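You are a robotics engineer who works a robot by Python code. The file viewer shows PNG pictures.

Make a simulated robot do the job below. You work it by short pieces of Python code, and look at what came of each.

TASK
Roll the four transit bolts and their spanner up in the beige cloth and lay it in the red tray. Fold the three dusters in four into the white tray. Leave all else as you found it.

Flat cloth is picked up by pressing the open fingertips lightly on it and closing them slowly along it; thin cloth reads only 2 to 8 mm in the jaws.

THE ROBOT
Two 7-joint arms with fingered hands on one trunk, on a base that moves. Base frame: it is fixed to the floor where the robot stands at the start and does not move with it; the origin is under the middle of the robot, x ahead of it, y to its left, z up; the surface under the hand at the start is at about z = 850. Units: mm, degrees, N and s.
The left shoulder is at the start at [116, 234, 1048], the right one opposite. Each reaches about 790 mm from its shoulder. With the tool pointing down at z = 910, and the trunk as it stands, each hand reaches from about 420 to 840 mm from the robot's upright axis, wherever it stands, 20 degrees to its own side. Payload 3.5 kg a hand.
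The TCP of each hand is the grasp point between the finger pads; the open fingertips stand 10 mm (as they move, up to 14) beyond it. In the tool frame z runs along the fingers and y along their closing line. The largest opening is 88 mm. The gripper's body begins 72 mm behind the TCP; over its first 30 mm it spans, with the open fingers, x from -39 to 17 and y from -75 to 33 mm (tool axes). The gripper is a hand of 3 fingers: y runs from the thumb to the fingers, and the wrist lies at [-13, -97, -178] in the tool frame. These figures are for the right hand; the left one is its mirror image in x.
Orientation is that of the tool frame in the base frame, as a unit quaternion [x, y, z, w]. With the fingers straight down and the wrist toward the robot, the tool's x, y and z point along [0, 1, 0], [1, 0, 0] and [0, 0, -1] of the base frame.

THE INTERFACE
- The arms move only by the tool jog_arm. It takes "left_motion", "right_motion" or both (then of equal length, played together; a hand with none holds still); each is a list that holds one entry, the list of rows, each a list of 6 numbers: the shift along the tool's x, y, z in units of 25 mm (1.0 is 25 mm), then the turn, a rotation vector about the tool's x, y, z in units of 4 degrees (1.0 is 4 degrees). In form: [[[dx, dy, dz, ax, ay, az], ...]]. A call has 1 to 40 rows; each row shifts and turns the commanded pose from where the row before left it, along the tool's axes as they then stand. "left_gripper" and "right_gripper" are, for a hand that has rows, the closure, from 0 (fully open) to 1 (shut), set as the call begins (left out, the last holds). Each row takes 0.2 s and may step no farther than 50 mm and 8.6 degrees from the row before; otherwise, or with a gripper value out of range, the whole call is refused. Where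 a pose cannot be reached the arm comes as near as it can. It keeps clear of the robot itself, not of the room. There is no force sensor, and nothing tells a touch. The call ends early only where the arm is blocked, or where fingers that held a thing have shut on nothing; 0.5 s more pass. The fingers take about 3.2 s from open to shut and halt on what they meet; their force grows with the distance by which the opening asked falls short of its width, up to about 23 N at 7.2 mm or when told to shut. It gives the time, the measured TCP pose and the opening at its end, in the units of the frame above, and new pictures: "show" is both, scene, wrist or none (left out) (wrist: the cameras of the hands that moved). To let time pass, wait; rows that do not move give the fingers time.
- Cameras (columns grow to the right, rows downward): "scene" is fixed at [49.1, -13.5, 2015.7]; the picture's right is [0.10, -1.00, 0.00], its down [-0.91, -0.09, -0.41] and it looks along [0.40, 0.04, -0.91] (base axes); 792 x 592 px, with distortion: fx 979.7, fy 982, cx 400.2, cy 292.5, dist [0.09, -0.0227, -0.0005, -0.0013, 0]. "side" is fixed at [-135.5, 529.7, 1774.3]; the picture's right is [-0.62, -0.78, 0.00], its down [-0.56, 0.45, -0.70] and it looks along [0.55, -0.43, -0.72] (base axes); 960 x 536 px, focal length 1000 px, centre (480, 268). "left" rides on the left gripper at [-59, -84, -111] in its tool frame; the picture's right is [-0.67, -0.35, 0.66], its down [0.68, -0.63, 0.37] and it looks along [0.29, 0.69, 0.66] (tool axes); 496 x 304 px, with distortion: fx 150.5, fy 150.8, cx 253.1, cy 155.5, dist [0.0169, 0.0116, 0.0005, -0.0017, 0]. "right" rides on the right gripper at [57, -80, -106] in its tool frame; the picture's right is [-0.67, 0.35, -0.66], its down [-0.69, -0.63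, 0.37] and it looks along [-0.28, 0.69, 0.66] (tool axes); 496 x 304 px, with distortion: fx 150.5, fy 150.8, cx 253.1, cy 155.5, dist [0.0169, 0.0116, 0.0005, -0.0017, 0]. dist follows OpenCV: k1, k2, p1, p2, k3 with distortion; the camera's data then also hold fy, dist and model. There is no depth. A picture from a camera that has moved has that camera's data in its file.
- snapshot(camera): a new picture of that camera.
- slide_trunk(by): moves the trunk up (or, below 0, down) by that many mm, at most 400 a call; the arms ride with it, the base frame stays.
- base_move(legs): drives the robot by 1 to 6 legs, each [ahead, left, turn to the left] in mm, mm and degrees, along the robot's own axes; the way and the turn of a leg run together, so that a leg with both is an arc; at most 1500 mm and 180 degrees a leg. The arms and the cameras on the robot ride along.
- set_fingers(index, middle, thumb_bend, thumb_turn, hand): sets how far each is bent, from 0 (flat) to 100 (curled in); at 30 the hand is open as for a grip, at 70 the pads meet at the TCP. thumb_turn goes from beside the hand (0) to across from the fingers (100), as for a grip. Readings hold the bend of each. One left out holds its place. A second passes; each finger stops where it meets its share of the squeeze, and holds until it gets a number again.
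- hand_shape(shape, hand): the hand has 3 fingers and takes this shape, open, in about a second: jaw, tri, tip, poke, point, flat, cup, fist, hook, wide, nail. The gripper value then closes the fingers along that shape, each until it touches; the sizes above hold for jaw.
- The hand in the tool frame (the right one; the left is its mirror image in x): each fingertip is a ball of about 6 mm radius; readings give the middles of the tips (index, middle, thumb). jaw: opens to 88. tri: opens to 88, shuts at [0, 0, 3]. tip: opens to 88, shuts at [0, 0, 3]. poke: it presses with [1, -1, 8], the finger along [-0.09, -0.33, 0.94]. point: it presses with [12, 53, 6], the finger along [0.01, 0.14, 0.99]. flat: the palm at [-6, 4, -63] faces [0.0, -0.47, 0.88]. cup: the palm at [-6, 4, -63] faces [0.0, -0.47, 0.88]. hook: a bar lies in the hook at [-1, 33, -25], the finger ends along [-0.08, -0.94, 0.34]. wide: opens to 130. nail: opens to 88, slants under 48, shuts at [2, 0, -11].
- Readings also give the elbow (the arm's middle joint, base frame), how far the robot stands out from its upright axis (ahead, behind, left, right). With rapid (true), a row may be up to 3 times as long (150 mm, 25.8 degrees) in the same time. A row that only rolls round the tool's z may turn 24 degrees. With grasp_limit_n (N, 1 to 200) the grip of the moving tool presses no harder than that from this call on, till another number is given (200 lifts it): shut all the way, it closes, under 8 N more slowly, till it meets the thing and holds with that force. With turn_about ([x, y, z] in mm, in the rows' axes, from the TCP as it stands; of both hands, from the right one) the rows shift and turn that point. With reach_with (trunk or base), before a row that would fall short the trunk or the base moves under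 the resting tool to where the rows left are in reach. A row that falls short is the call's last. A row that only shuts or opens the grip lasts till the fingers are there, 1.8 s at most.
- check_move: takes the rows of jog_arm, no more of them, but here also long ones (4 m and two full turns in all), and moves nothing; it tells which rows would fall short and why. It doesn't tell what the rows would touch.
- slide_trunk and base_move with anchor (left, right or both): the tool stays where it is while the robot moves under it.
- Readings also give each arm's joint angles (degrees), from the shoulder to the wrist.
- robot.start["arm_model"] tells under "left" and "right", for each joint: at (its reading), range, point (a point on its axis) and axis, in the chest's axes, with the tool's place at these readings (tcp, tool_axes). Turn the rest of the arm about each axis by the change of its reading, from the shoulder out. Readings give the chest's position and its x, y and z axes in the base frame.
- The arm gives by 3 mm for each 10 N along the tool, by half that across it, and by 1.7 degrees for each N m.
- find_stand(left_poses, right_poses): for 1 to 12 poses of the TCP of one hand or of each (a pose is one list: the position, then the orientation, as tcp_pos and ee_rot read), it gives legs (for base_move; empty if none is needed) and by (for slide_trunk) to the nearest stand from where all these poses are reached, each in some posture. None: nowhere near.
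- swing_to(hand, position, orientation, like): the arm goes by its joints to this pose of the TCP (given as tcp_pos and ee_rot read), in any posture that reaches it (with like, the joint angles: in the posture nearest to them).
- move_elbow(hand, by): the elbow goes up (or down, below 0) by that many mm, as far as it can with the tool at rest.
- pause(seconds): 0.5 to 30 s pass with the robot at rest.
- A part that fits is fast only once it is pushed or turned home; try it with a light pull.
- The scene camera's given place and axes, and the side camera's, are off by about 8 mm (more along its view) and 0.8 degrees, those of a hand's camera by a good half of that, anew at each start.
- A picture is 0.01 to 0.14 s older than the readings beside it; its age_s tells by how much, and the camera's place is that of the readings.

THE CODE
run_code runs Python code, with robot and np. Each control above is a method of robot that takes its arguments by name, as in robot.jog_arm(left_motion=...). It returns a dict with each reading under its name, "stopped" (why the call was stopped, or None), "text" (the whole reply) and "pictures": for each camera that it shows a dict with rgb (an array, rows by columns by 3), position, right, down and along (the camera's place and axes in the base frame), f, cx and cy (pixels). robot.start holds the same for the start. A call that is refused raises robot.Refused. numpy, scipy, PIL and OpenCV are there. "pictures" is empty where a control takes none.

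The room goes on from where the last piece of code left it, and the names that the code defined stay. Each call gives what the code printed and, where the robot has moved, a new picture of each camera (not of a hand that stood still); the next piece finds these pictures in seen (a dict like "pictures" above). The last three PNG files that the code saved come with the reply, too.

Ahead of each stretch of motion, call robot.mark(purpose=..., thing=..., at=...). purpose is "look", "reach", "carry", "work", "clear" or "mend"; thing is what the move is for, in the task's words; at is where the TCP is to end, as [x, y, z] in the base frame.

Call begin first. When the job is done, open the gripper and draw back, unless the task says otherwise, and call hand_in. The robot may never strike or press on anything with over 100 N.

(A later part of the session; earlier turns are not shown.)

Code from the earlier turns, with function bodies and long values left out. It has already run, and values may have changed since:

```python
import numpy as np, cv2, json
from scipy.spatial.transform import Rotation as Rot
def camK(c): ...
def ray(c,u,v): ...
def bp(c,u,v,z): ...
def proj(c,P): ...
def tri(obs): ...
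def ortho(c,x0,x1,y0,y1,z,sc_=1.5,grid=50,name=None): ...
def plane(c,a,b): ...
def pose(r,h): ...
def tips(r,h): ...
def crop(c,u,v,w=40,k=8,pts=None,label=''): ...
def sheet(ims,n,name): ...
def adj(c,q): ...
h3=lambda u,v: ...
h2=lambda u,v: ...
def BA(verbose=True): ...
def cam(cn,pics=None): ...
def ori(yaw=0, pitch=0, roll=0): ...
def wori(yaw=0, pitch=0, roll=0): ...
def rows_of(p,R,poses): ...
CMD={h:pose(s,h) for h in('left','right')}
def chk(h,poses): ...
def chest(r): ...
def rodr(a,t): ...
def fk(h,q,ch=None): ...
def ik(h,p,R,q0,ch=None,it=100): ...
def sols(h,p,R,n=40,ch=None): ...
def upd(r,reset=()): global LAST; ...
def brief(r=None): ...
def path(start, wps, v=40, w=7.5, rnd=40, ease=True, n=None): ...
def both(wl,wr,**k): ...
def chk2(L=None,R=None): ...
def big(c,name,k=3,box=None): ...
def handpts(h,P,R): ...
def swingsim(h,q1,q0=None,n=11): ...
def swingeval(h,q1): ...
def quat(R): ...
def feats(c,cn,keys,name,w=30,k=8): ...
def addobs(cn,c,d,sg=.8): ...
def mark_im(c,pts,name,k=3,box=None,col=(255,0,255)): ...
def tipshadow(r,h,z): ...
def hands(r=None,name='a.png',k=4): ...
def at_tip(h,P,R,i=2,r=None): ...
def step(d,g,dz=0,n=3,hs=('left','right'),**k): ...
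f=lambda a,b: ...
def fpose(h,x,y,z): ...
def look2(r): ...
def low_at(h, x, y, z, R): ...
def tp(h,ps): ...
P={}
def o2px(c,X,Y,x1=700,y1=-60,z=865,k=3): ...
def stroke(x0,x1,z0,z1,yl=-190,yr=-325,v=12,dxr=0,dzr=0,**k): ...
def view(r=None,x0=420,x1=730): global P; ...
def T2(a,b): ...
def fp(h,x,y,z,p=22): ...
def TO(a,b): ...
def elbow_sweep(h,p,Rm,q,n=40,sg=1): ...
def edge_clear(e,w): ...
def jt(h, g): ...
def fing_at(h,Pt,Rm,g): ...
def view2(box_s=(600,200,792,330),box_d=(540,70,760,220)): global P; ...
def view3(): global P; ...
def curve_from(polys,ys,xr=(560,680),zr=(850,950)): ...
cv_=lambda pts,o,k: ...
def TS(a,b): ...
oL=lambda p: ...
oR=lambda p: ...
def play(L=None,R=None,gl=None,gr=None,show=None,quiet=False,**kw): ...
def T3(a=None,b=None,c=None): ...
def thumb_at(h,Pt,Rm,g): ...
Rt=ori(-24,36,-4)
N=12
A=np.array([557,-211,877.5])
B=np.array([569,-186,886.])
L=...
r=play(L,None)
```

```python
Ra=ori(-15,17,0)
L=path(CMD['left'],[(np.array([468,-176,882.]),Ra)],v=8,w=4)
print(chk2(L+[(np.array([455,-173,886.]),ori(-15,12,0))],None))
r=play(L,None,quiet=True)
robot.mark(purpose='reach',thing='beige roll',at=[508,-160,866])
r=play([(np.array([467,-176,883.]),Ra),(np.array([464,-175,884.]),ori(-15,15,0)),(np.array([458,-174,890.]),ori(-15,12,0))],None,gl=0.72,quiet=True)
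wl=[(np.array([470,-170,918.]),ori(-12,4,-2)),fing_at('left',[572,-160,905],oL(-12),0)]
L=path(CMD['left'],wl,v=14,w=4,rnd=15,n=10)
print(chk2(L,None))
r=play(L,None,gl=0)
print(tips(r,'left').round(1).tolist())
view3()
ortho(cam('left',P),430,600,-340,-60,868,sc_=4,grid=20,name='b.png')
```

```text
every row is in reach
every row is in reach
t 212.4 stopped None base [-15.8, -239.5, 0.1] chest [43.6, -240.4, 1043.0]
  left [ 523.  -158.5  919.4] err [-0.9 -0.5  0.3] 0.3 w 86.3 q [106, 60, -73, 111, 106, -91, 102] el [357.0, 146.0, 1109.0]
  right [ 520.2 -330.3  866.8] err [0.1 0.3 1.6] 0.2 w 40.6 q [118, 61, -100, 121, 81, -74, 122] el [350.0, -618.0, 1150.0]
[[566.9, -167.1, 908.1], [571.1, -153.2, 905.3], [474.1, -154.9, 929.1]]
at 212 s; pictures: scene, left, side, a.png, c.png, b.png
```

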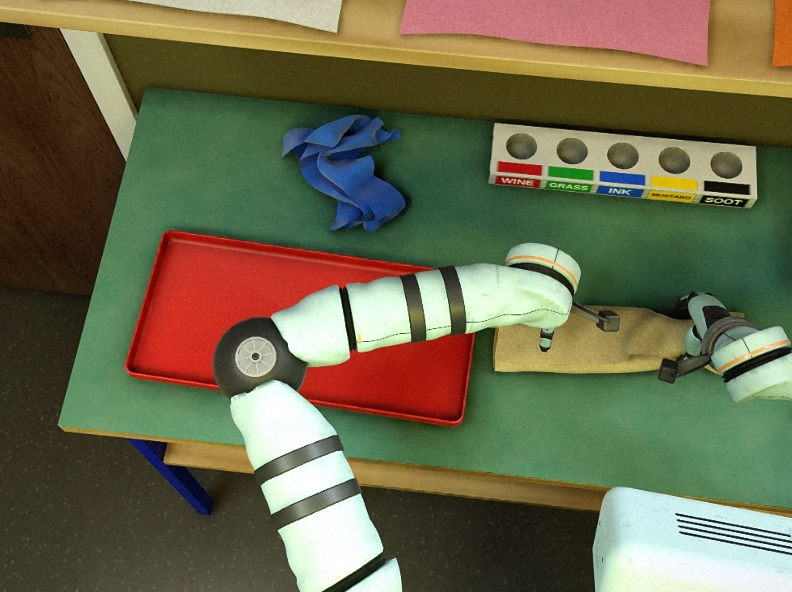

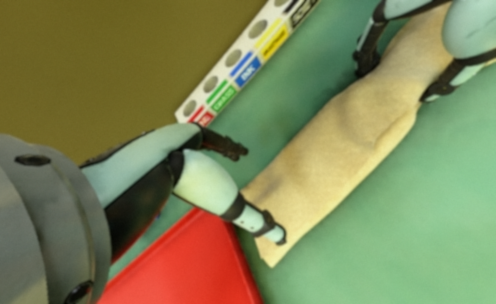

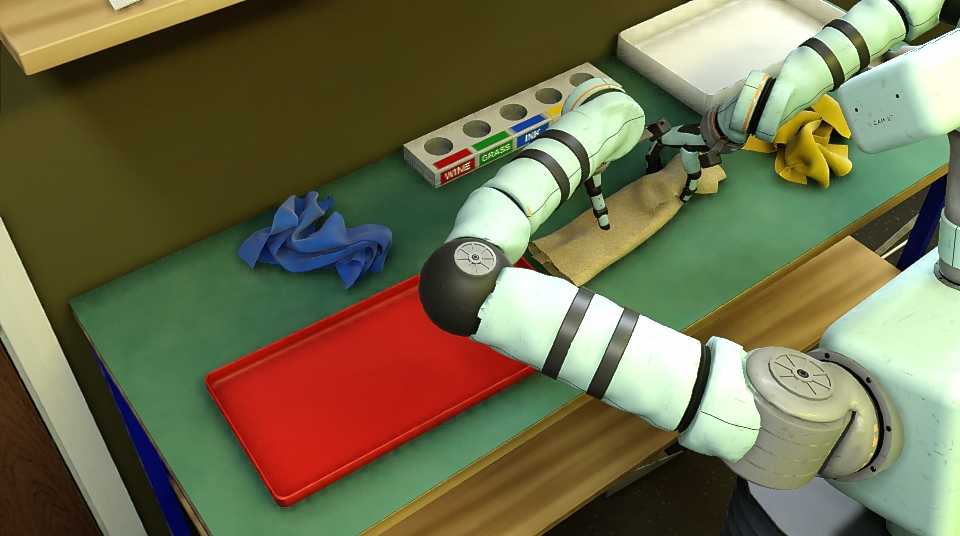

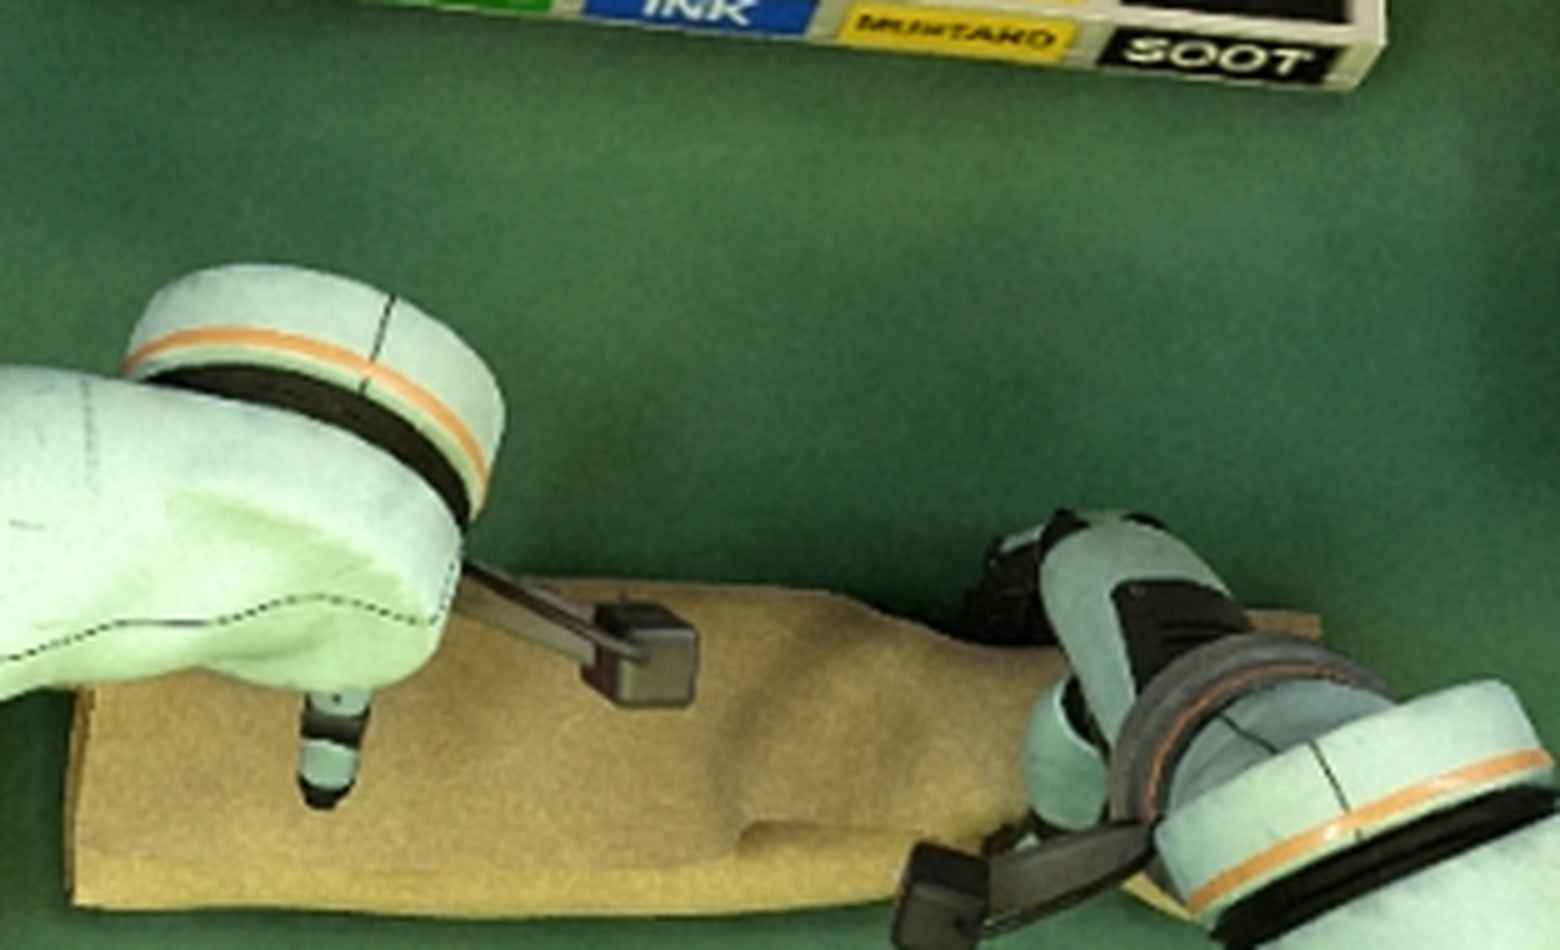

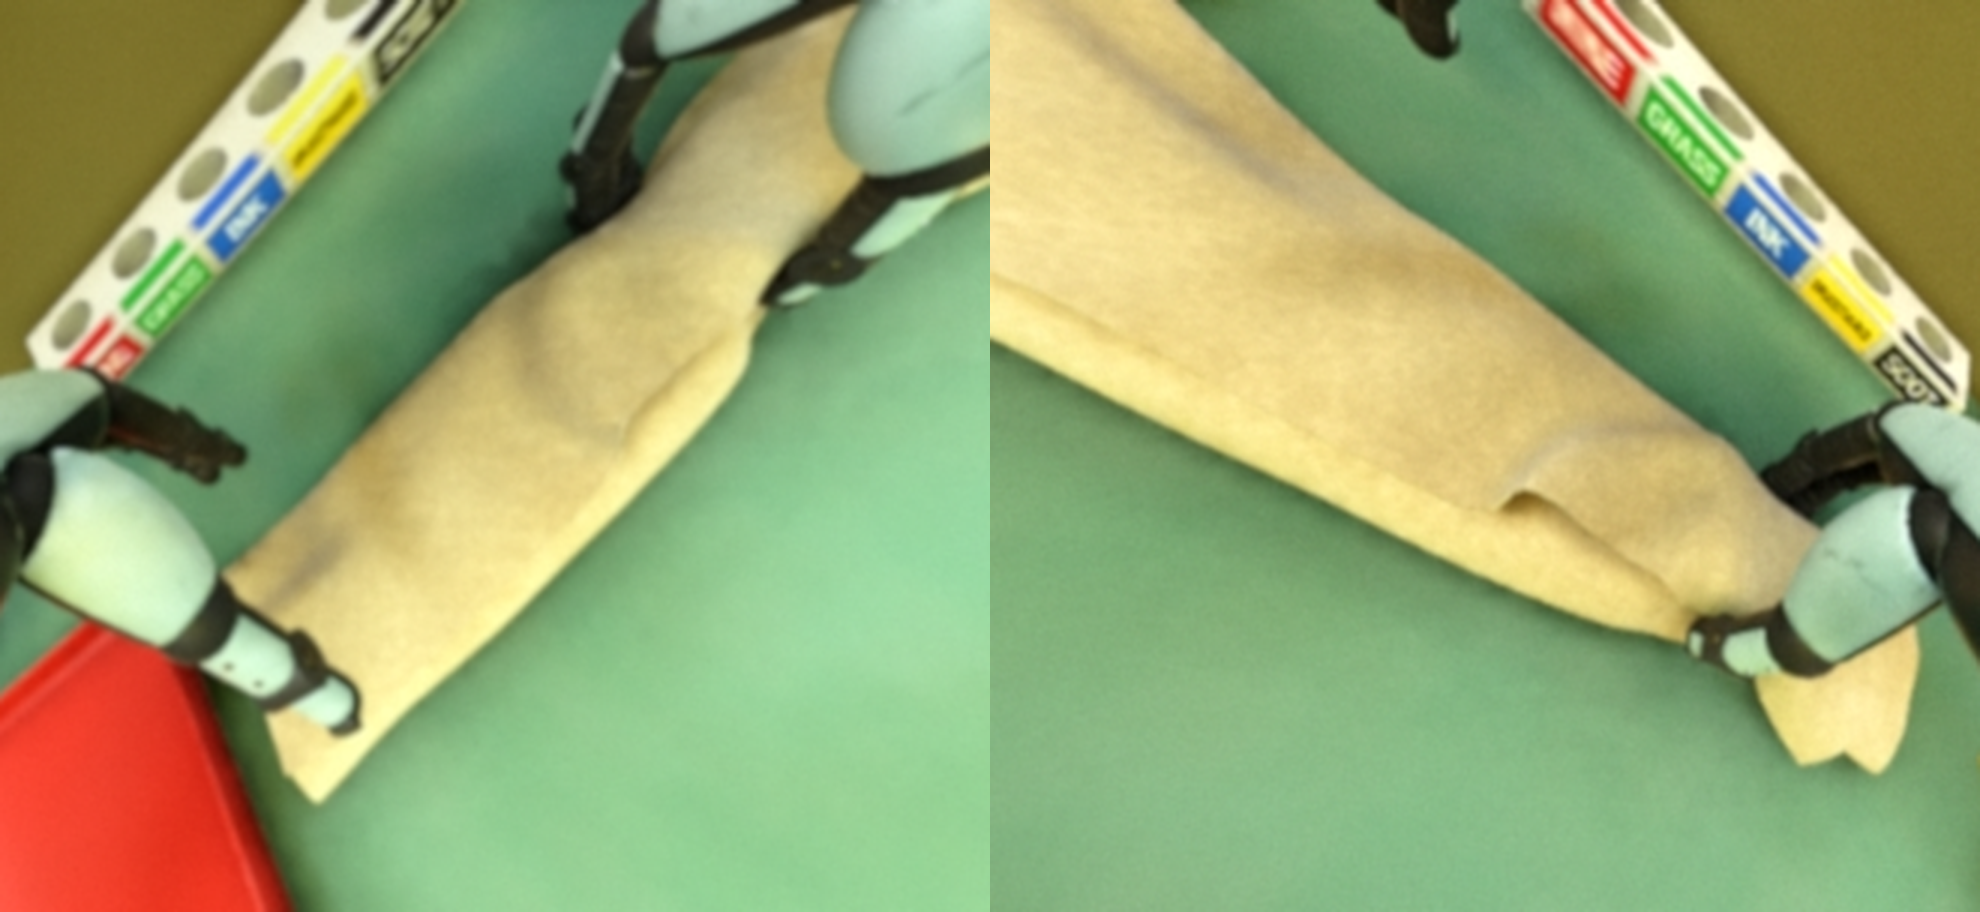

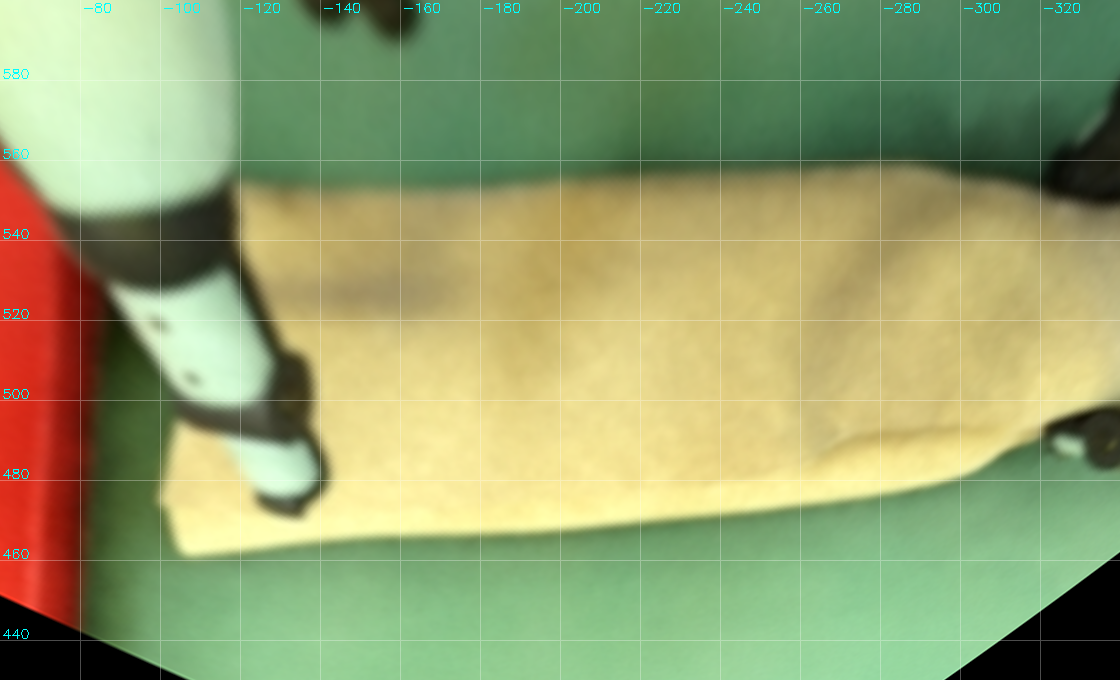

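```python
wl=[fing_at('left',[568,-163,861],oL(-14),0),fing_at('left',[558,-163,860.5],oL(-10),0),fing_at('left',[554,-163,860.5],oL(-1),0)]
L=path(CMD['left'],wl,v=13,w=4,rnd=5)
r=play(L,None,quiet=True)
print(tips(r,'left').round(1).tolist())
r=step(-1,0.8,dz=0,n=9,hs=('left',),grasp_limit_n=14)
view3()
```

```text
[[552.2, -170.4, 864.1], [552.9, -156.3, 860.9], [453.3, -160.0, 866.1]]
t 217.6 stopped None base [-15.8, -239.5, 0.1] chest [42.9, -240.5, 1043.1]
  left [ 503.  -162.9  867.2] err [-0.1 -1.1  2. ] 0.3 w 37.4 q [99, 60, -77, 124, 82, -90, 118] el [356.0, 155.0, 1078.0]
  right [ 520.1 -330.4  866.8] err [-0.   0.2  1.6] 0.2 w 40.6 q [118, 61, -100, 121, 81, -74, 122] el [350.0, -618.0, 1150.0]
left [[524.0, -169.4, 863.8], [524.6, -155.1, 861.6], [471.0, -162.5, 864.7]]
at 218 s; pictures: scene, left, side, a.png, b.png, c.png
```

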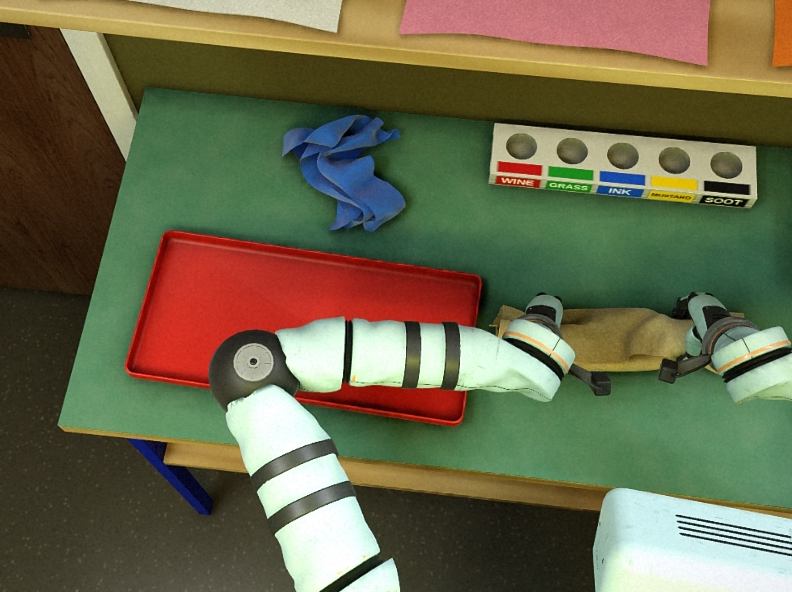

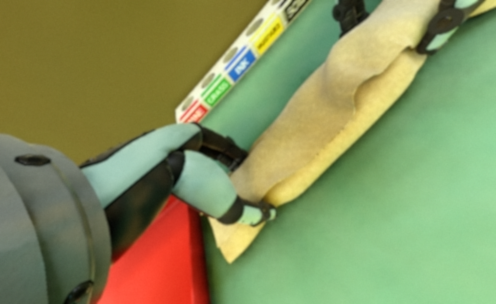

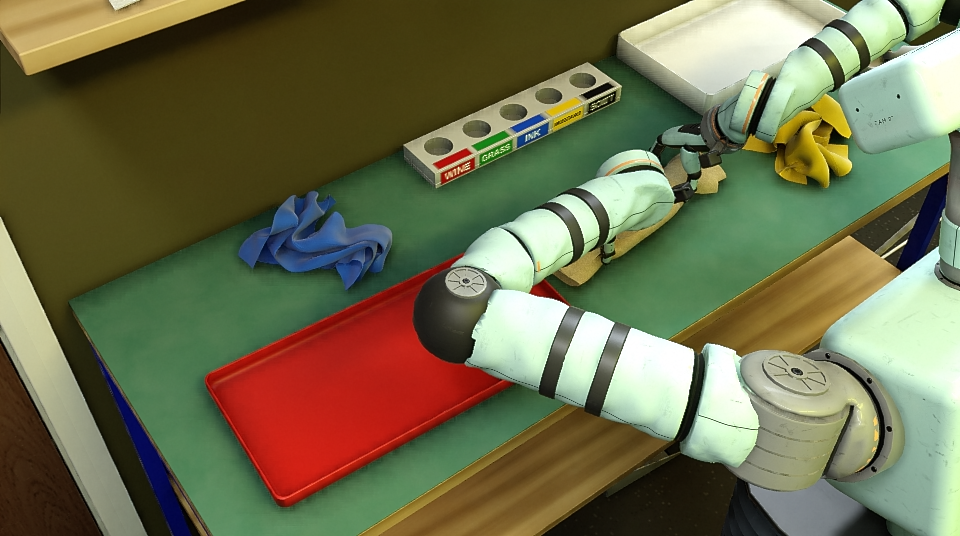

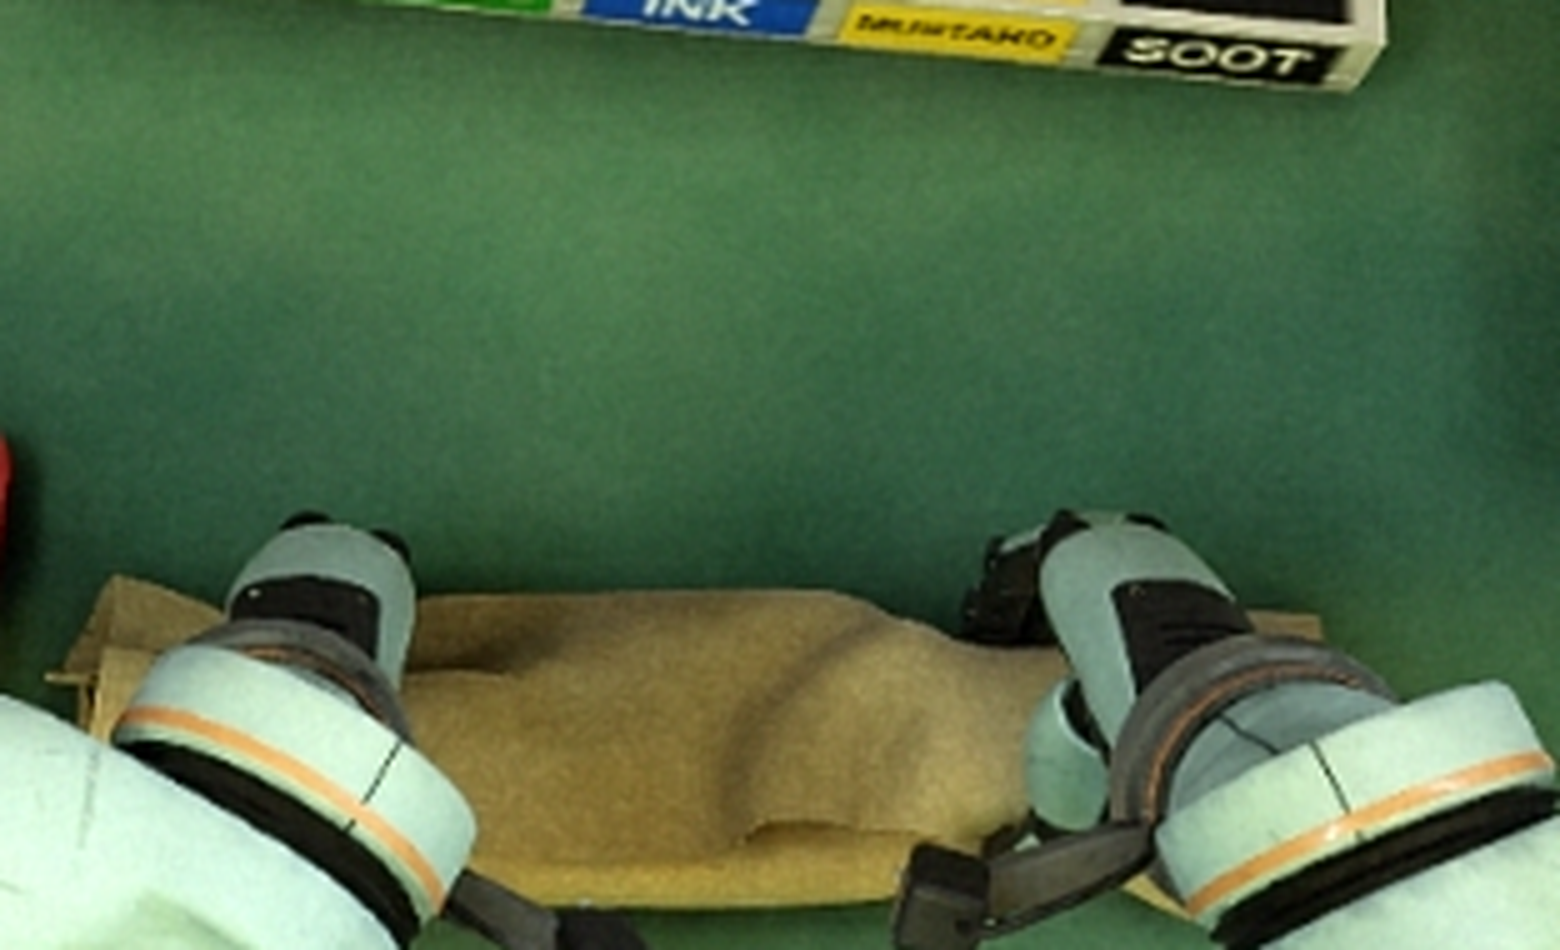

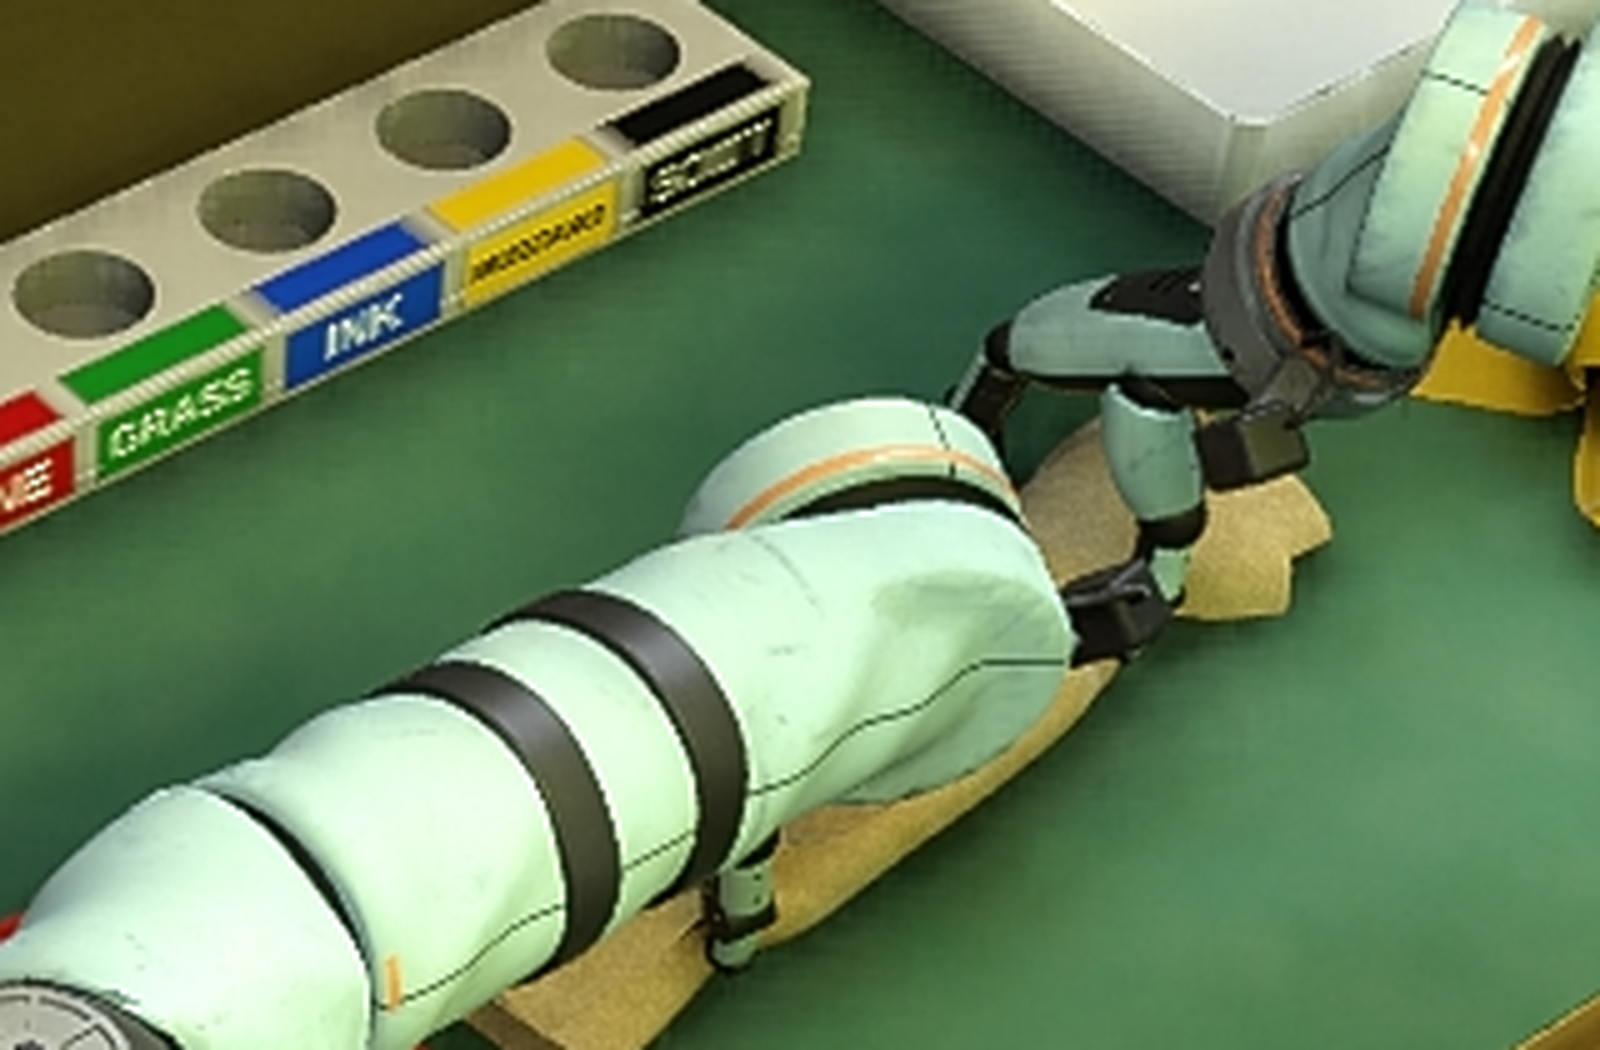

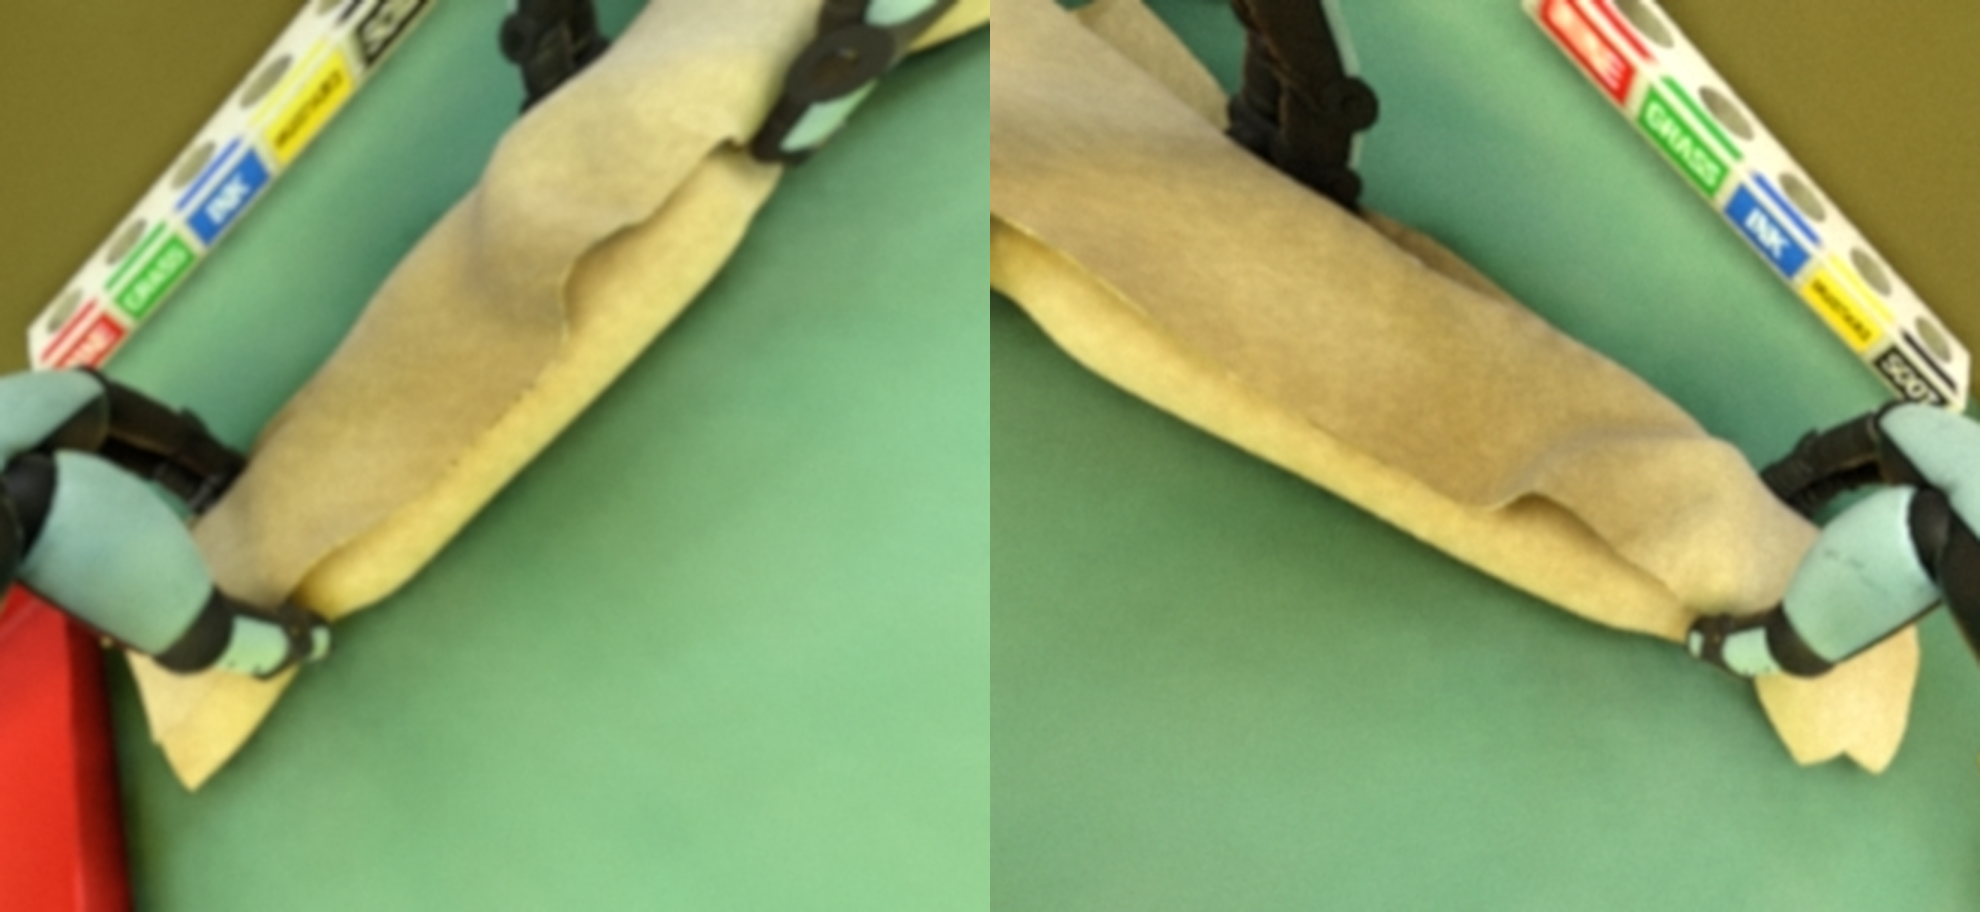

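```python
robot.mark(purpose='carry',thing='beige roll with bolts and spanner',at=[502,145,871])
def rigid(ps,c,yaw,d):
    Rz=Rot.from_euler('z',yaw,degrees=True).as_matrix(); return (c+Rz@(ps[0]-c)+np.array(d,float),Rz@ps[1])
c0=(CMD['left'][0]+CMD['right'][0])/2
wl=[rigid(CMD['left'],c0,0,[0,0,15]),rigid(CMD['left'],c0,-5,[-8,0,52])]; wr=[rigid(CMD['right'],c0,0,[0,0,15]),rigid(CMD['right'],c0,-5,[-8,0,52])]
L,R=both(wl,wr,v=11,w=2,rnd=8)
print(chk2(L,R),len(L))
r=play(L,R)
view3()
```

```text
every row is in reach 7
STOPPED stopped in row 7 (right hand): the held thing left the tool; the commanded pose is now the measured one time_s: 219.2
left_tcp_pos: [502.3, -162.2, 915.1]
left_ee_rot: [0.752, 0.657, -0.047, 0.028]
left_gripper_width: 8.8
left_shape: jaw
left_bend: [71.0, 71.0, 63.0, 100.0]
left_fingertips: [[-5.0, 6.4, 2.9], [8.7, 2.9, 2.3], [-0.4, -10.0, 1.3]]
left_joint angles: [103.7, 63.0, -72.9, 123.5, 91.2, -88.8, 109.4]
left_elbow: [348.0, 162.0, 1103.0]
right_tcp_pos: [505.8, -330.4, 915.3]
right_ee_rot: [0.741, 0.67, 0.031, -0.04]
right_gripper_width: 20.3
right_shape: jaw
right_bend: [64.0, 61.0, 62.0, 100.0]
right_fingertips: [[5.3, 12.4, 3.3], [-9.0, 17.1, 3.2], [-0.5, -11.8, 1.3]]
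right_joint angle
t 219.2 stopped stopped in row 7 (right hand): the held thing left the tool; the commanded pose is now the measured one base [-15.8, -239.5, 0.1] chest [43.8, -240.2, 1043.0]
  left [ 502.3 -162.2  915.1] err [-0.2 -0.8 -2.1] 0.4 w 8.8 q [104, 63, -73, 124, 91, -89, 109] el [348.0, 162.0, 1103.0]
  right [ 505.8 -330.4  915.3] err [ 1.1  0.7 -1.9] 0.3 w 20.3 q [126, 62, -99, 124, 92, -80, 126] el [336.0, -616.0, 1183.0]
Traceback (most recent call last):
  File "code106", line 9, in <module>
    r=play(L,R)
  File "code97", line 4, in play
    r=_play(L,R,gl,gr,show,quiet,**kw)
  File "code11", line 33, in play
    raise RuntimeError('stopped')
RuntimeError: stopped
at 219 s; pictures: scene, right, left, side
```

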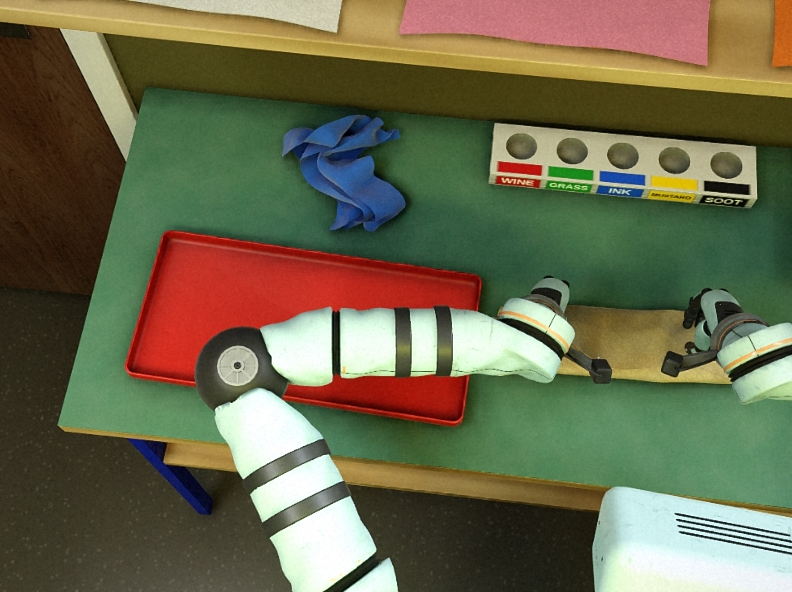

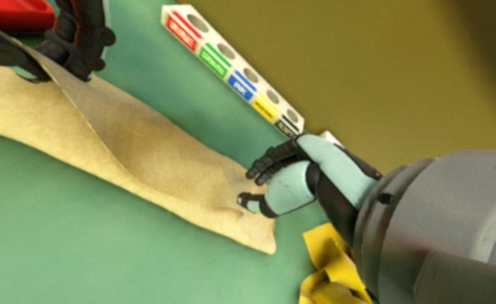

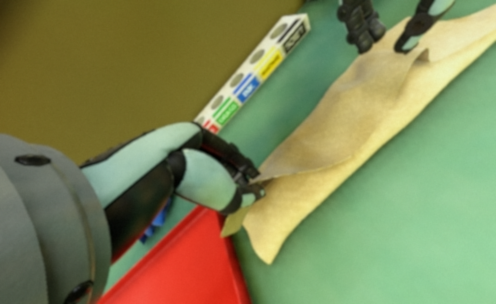

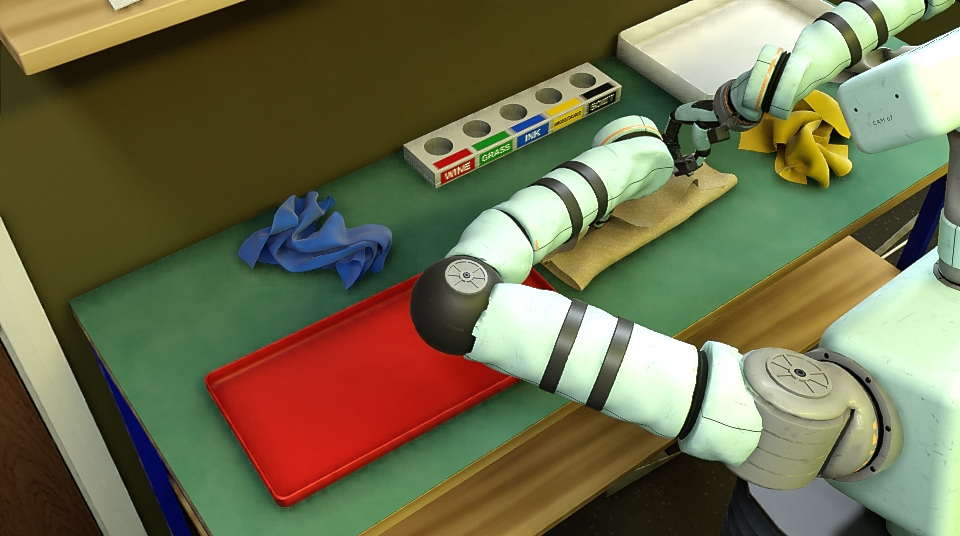

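```python
view3()
ortho(cam('scene',P),420,620,-440,-70,865,sc_=4,grid=20,name='a.png')
```

```text
at 220 s; pictures: b.png, c.png, a.png
```

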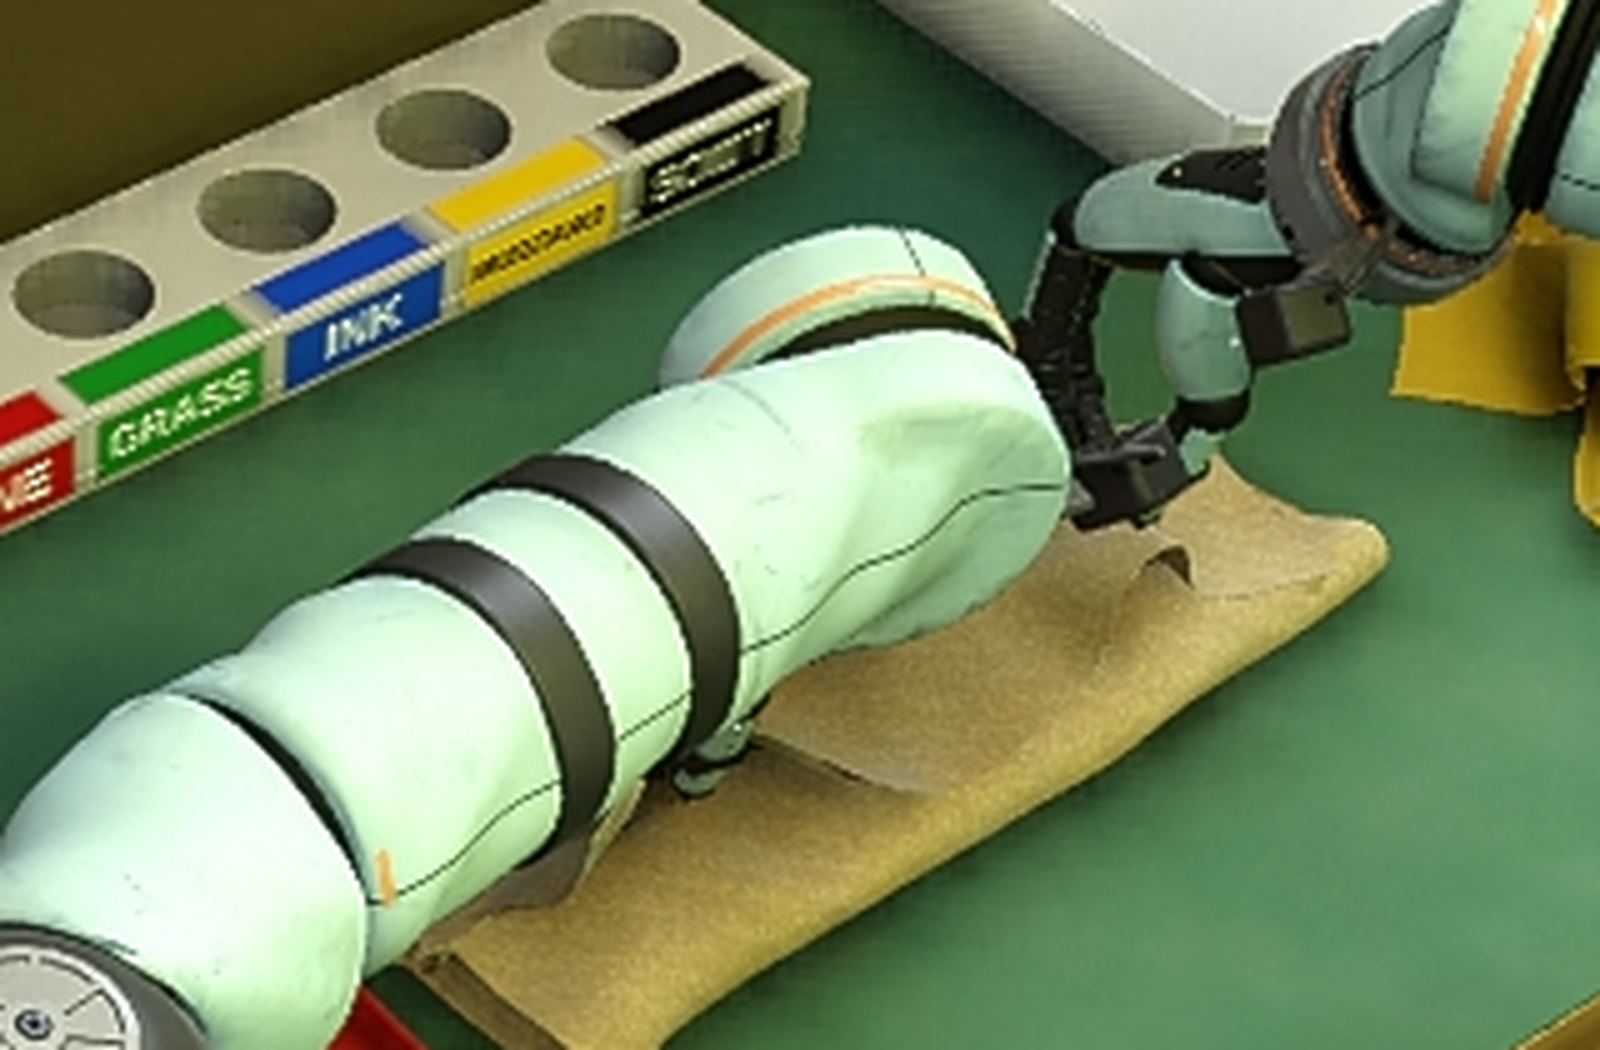

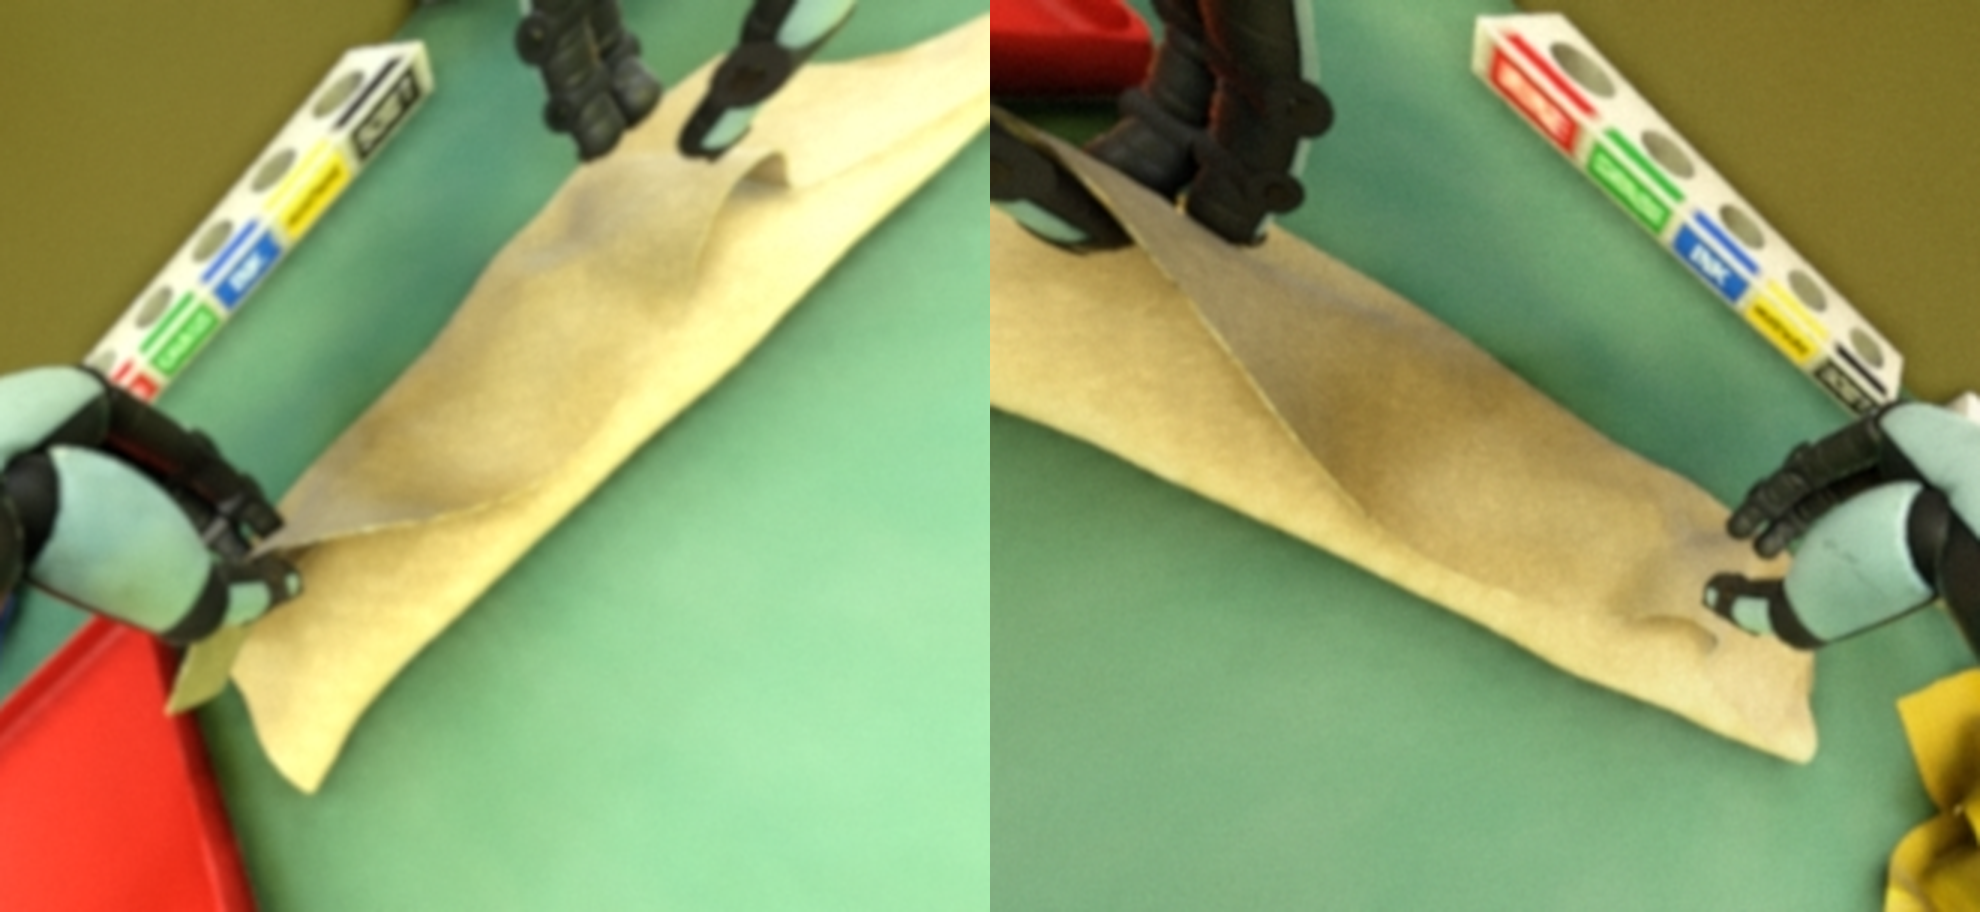

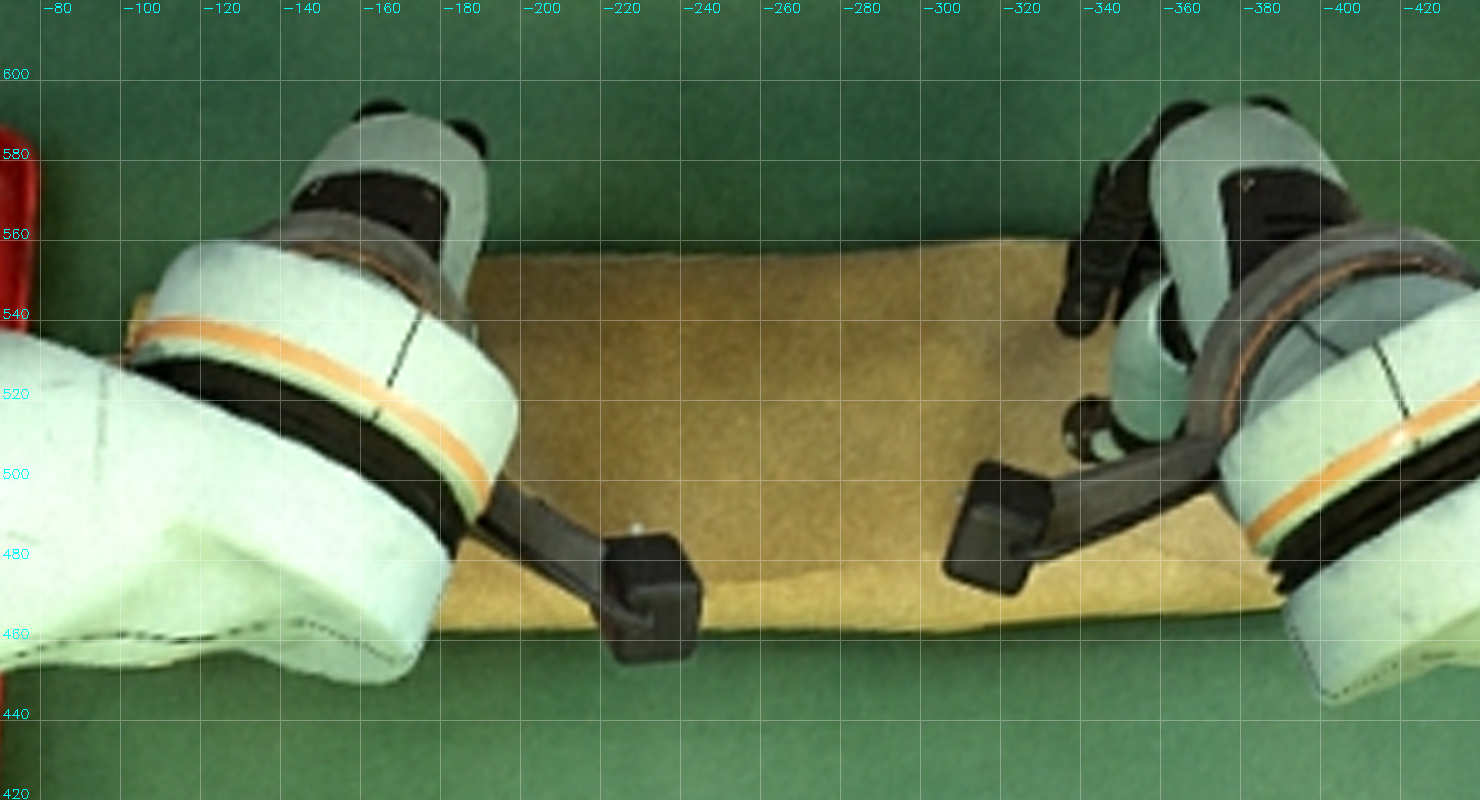

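```python
robot.mark(purpose='mend',thing='beige roll (lay the flap back, grip anew)',at=[506,-247,861])
r=play([CMD['left']]*2,[CMD['right']]*2,gl=1.0,gr=0.0,grasp_limit_n=200,quiet=True)
oL=lambda p:ori(-2,p,-2); oR=lambda p:ori(1,p,2)
Ra=ori(-8,15,-2)
wl=[(np.array([485,-163,904.]),ori(-8,10,-3)),(np.array([470,-164,885.]),Ra)]
wr=[fing_at('right',[575,-332,905],oR(-12),0)]
L,R=both(wl,wr,v=10,w=3,rnd=10)
print(chk2(L,R),len(L))
r=play(L,R)
print(tips(r,'left').round(1).tolist())
view3()
```

```text
every row is in reach 8
t 223.8 stopped None base [-15.8, -239.5, 0.1] chest [44.0, -240.3, 1043.0]
  left [ 470.  -164.   884.9] err [ 0.   0.  -0.1] 0.2 w 0.0 q [100, 60, -80, 140, 69, -104, 133] el [356.0, 155.0, 1078.0]
  right [ 527.1 -331.7  918.5] err [ 0.3 -0.4 -0.5] 0.3 w 86.8 q [124, 60, -96, 109, 108, -79, 100] el [346.0, -606.0, 1176.0]
[[472.2, -170.2, 881.9], [465.0, -154.0, 882.0], [466.6, -164.7, 882.5]]
at 224 s; pictures: scene, right, left, side, a.png, b.png, c.png
```

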